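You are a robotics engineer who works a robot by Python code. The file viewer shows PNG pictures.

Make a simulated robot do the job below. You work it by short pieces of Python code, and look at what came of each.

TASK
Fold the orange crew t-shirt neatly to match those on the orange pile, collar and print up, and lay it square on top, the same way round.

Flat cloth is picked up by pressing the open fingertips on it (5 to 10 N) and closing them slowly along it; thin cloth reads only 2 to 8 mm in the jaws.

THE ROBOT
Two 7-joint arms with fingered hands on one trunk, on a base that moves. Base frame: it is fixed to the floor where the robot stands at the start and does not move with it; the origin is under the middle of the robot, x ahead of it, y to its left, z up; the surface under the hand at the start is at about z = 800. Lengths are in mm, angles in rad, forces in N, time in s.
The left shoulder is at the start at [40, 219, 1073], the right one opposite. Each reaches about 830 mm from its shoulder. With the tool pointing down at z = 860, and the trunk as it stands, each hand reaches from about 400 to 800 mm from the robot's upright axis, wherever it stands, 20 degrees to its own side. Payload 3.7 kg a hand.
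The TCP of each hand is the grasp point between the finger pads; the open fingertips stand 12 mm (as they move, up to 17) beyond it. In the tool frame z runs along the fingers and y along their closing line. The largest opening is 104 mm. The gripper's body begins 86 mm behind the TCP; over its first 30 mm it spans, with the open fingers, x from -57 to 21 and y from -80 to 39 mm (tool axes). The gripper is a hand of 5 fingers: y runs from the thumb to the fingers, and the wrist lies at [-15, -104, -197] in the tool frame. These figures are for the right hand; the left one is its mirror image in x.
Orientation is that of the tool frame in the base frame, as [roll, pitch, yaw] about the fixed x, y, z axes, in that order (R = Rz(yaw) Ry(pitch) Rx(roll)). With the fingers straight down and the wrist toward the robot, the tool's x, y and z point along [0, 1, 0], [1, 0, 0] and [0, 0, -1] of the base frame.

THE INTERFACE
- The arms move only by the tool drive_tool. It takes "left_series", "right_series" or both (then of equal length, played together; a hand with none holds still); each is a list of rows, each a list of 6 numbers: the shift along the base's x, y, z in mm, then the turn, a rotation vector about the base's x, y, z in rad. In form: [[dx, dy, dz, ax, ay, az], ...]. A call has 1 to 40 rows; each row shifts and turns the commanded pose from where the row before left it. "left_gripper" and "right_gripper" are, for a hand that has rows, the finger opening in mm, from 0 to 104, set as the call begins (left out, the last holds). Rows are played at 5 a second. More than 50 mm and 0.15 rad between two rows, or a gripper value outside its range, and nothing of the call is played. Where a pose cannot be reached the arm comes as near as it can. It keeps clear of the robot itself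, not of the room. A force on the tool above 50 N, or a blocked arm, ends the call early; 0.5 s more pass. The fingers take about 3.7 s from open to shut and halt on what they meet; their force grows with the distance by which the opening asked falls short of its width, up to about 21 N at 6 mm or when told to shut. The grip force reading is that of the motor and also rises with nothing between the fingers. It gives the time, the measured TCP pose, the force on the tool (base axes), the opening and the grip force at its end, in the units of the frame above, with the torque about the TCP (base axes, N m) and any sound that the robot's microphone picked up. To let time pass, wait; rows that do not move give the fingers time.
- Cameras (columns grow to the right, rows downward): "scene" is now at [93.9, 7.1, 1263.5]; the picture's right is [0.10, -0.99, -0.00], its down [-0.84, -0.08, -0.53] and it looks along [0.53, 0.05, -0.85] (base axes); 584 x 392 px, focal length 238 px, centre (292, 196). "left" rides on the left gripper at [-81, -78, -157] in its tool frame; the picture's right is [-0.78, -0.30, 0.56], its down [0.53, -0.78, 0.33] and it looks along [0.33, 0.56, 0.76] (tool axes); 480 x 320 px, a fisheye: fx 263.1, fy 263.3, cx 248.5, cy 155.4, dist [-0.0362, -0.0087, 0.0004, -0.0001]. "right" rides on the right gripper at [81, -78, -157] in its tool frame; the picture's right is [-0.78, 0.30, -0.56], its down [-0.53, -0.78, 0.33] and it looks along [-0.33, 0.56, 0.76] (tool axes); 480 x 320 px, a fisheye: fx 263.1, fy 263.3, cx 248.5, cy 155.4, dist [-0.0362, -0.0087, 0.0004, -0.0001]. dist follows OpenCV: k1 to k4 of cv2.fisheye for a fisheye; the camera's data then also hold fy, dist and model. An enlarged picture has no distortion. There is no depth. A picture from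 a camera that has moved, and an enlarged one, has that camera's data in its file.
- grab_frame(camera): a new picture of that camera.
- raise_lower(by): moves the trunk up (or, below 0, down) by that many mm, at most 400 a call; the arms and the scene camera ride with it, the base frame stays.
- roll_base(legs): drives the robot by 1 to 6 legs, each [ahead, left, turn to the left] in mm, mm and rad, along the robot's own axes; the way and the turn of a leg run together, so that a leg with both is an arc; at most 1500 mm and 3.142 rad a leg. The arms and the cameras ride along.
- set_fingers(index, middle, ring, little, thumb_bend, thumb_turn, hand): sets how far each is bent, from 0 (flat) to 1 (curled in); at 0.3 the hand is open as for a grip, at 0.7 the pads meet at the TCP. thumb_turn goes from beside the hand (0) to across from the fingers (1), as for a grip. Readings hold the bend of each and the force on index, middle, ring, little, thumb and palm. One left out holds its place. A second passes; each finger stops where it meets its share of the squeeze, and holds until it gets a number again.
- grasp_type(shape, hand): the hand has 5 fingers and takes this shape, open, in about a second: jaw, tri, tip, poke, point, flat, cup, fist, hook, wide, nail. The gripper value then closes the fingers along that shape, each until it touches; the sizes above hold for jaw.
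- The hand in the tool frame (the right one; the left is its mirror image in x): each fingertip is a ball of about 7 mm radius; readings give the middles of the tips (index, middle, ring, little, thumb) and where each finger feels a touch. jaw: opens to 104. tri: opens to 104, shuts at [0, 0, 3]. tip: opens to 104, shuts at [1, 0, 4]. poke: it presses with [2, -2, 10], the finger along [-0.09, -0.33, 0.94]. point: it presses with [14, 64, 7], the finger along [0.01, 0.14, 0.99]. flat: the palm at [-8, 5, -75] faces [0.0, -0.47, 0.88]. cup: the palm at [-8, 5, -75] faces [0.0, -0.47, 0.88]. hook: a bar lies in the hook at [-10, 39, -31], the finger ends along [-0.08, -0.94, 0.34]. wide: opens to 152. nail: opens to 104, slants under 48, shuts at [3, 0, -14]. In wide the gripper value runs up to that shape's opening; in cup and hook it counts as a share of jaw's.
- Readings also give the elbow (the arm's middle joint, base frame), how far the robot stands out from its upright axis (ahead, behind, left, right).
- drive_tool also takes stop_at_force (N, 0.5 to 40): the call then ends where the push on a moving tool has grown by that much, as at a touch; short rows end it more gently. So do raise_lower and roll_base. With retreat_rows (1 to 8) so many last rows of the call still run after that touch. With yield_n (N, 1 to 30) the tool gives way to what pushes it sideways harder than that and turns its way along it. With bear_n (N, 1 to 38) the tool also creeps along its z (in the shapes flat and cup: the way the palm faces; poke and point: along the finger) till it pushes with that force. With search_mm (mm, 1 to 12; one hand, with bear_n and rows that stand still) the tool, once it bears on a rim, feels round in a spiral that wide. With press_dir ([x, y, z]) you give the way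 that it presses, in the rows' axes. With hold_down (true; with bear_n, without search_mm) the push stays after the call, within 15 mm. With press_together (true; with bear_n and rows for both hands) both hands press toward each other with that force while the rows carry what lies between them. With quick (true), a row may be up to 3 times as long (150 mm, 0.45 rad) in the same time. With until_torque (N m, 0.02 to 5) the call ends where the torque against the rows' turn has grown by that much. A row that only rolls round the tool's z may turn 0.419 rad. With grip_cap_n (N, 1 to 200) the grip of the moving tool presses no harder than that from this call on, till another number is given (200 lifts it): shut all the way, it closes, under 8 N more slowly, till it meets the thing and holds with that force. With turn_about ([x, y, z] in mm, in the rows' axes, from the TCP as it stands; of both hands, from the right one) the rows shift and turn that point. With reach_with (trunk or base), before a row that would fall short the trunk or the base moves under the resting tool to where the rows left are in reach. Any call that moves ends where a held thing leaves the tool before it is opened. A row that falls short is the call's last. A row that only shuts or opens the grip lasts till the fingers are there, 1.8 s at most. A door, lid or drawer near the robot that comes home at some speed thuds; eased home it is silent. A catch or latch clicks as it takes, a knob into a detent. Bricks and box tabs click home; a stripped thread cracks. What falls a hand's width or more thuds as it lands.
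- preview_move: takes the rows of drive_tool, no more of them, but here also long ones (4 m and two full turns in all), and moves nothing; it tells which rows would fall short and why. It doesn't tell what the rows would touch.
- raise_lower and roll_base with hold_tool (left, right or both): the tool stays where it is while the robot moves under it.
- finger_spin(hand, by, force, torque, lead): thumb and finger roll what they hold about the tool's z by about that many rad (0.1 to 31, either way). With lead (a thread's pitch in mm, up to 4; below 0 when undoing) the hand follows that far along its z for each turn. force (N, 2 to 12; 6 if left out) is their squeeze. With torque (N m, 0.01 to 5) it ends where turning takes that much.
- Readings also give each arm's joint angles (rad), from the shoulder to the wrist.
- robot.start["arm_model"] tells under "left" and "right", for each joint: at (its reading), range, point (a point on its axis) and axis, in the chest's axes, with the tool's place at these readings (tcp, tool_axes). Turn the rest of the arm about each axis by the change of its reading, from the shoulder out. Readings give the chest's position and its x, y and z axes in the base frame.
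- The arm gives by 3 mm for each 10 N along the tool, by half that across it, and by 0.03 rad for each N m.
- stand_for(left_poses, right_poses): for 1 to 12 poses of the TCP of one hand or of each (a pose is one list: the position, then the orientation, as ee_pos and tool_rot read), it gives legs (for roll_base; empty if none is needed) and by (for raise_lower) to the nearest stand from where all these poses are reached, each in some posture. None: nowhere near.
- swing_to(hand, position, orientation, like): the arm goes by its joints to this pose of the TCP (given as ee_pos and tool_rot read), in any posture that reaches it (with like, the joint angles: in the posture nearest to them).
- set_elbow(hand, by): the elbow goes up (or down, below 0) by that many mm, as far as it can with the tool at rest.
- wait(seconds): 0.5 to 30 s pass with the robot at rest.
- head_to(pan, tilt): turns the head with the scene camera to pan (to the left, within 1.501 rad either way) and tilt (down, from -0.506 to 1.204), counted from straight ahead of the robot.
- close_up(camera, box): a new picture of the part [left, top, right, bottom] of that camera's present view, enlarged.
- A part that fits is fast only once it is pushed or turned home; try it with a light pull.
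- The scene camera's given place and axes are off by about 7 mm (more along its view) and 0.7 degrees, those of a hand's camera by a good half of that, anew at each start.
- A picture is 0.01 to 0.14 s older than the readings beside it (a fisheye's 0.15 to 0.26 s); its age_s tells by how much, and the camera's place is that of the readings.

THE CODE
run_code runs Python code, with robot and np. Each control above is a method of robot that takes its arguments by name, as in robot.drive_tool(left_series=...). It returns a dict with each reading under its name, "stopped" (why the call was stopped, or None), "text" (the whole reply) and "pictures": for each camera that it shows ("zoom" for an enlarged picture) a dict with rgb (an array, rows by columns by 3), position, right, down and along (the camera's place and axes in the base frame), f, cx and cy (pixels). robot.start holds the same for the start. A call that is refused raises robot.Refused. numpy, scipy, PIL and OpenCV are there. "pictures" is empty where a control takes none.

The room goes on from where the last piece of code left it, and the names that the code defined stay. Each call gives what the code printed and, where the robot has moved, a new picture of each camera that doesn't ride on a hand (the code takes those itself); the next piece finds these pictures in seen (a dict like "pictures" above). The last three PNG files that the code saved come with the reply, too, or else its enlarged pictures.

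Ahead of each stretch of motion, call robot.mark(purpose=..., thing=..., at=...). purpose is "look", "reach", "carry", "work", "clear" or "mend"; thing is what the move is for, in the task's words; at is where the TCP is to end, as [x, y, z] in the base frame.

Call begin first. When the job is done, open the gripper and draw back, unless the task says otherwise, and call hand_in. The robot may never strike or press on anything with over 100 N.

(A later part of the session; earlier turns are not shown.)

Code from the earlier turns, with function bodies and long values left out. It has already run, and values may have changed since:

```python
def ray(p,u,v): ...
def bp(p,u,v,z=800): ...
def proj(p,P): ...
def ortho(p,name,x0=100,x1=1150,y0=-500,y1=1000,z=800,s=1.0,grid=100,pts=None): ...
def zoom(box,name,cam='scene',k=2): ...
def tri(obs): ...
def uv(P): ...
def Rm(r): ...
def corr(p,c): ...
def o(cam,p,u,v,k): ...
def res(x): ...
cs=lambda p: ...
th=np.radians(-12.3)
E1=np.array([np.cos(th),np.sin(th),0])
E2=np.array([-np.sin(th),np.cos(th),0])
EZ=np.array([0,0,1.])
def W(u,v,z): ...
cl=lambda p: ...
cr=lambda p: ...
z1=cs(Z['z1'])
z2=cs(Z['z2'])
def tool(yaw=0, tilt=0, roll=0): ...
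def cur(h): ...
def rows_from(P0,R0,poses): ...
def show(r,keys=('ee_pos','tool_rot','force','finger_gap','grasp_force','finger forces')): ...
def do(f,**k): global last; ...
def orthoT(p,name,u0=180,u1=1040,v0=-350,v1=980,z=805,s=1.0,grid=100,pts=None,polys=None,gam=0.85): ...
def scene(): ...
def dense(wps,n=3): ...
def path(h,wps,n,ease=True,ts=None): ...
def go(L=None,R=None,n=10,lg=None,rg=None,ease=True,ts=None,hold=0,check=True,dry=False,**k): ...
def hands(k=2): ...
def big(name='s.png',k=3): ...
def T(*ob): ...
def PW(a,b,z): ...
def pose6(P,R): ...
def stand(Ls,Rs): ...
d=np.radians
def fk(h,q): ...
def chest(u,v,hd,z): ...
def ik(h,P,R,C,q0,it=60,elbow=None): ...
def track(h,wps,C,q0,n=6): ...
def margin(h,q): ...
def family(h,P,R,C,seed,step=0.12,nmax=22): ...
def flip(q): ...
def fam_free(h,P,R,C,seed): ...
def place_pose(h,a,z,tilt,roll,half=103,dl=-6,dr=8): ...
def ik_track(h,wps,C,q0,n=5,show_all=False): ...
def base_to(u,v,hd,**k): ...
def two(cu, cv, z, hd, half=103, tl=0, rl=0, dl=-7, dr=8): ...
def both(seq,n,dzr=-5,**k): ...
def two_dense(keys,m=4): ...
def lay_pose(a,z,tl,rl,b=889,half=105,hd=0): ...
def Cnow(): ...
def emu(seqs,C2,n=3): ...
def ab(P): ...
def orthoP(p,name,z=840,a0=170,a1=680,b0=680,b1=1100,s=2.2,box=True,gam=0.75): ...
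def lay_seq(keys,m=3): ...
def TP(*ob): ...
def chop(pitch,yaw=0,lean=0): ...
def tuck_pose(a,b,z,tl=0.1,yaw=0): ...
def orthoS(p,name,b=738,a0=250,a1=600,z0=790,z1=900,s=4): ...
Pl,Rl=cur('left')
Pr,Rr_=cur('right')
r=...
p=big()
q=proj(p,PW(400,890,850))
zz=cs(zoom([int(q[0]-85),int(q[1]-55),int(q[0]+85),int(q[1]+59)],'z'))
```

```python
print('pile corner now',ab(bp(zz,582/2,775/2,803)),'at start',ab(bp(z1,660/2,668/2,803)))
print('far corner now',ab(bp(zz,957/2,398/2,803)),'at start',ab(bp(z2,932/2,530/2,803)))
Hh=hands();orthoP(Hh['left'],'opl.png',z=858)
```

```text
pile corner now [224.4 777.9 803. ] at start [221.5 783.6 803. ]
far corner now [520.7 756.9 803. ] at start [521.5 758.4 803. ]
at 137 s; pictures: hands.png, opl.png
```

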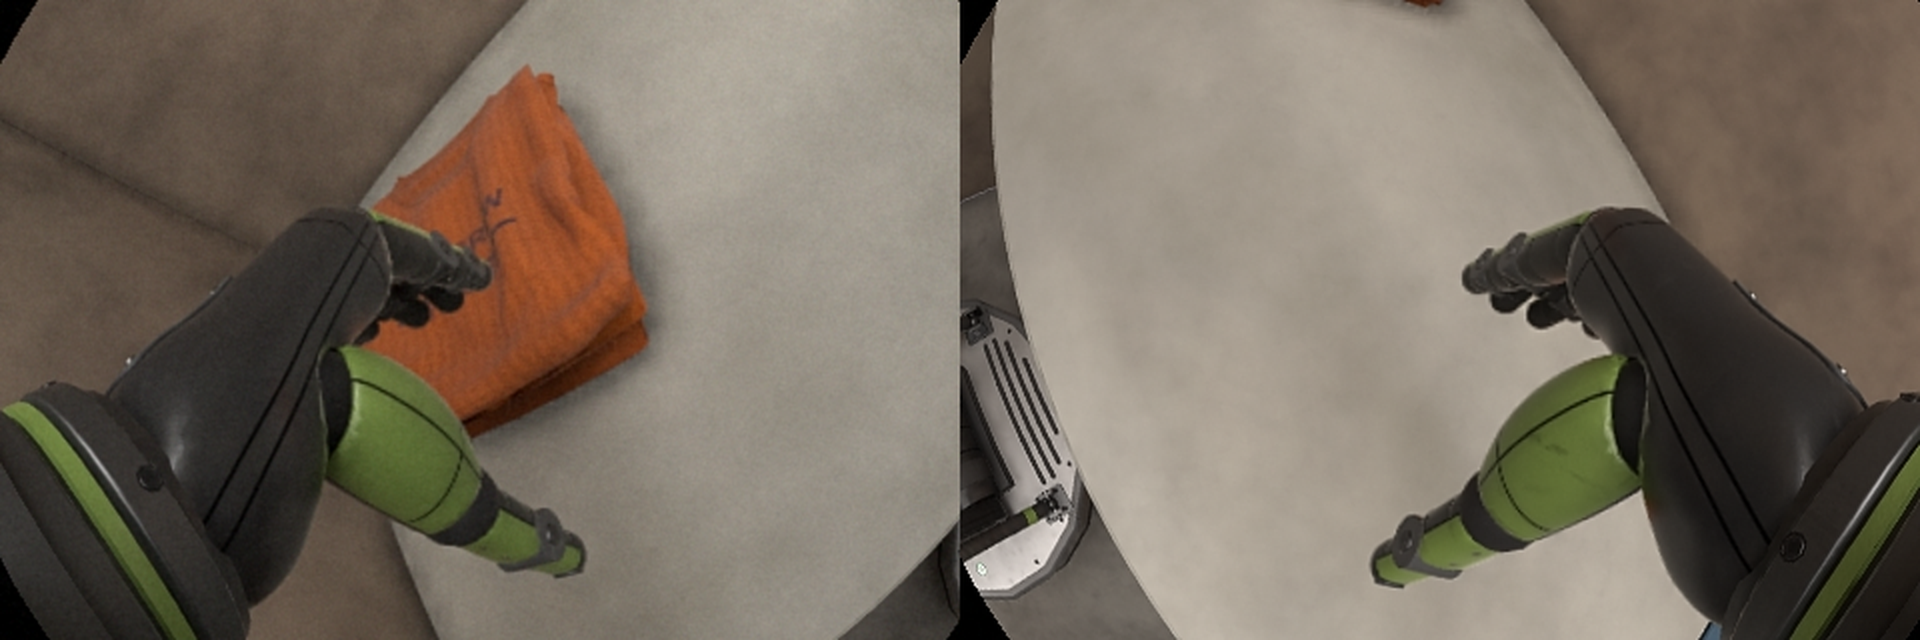

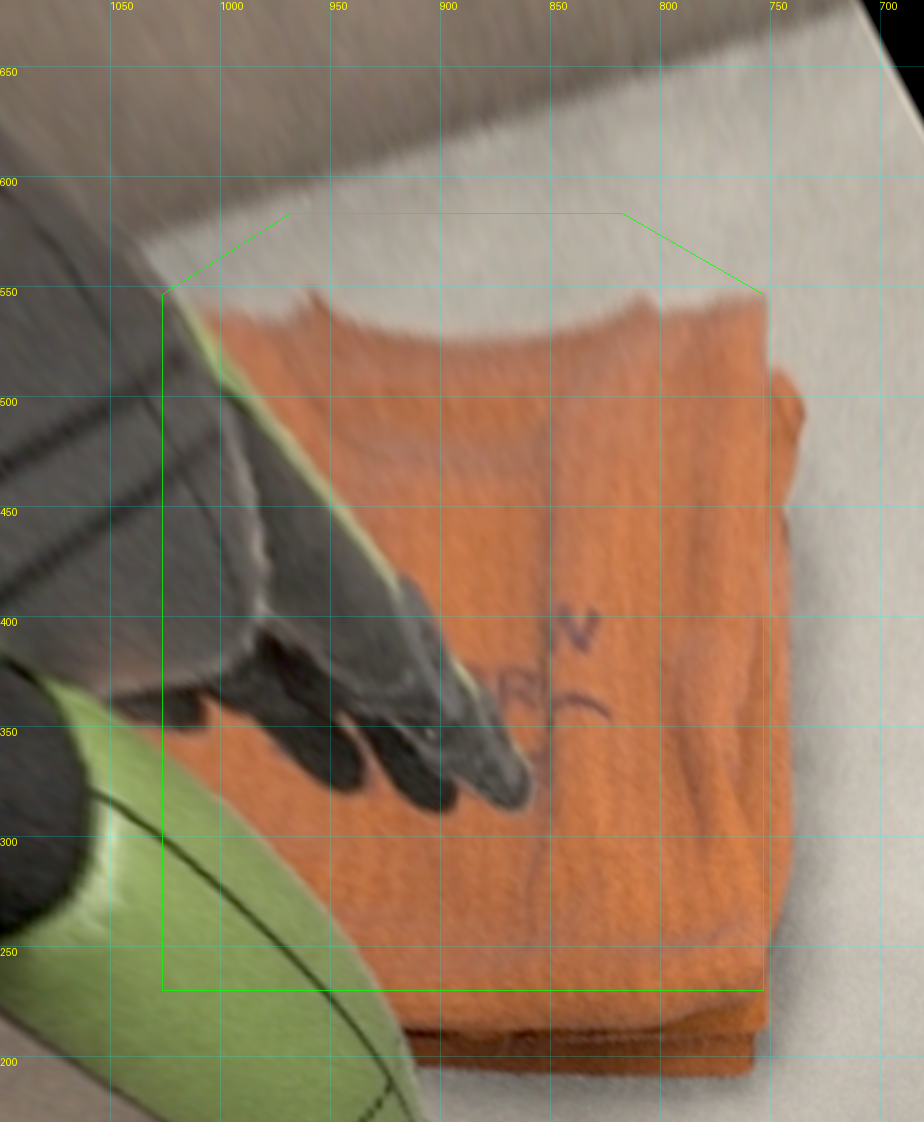

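Request:
hand_in()

```text
Handed in.
```

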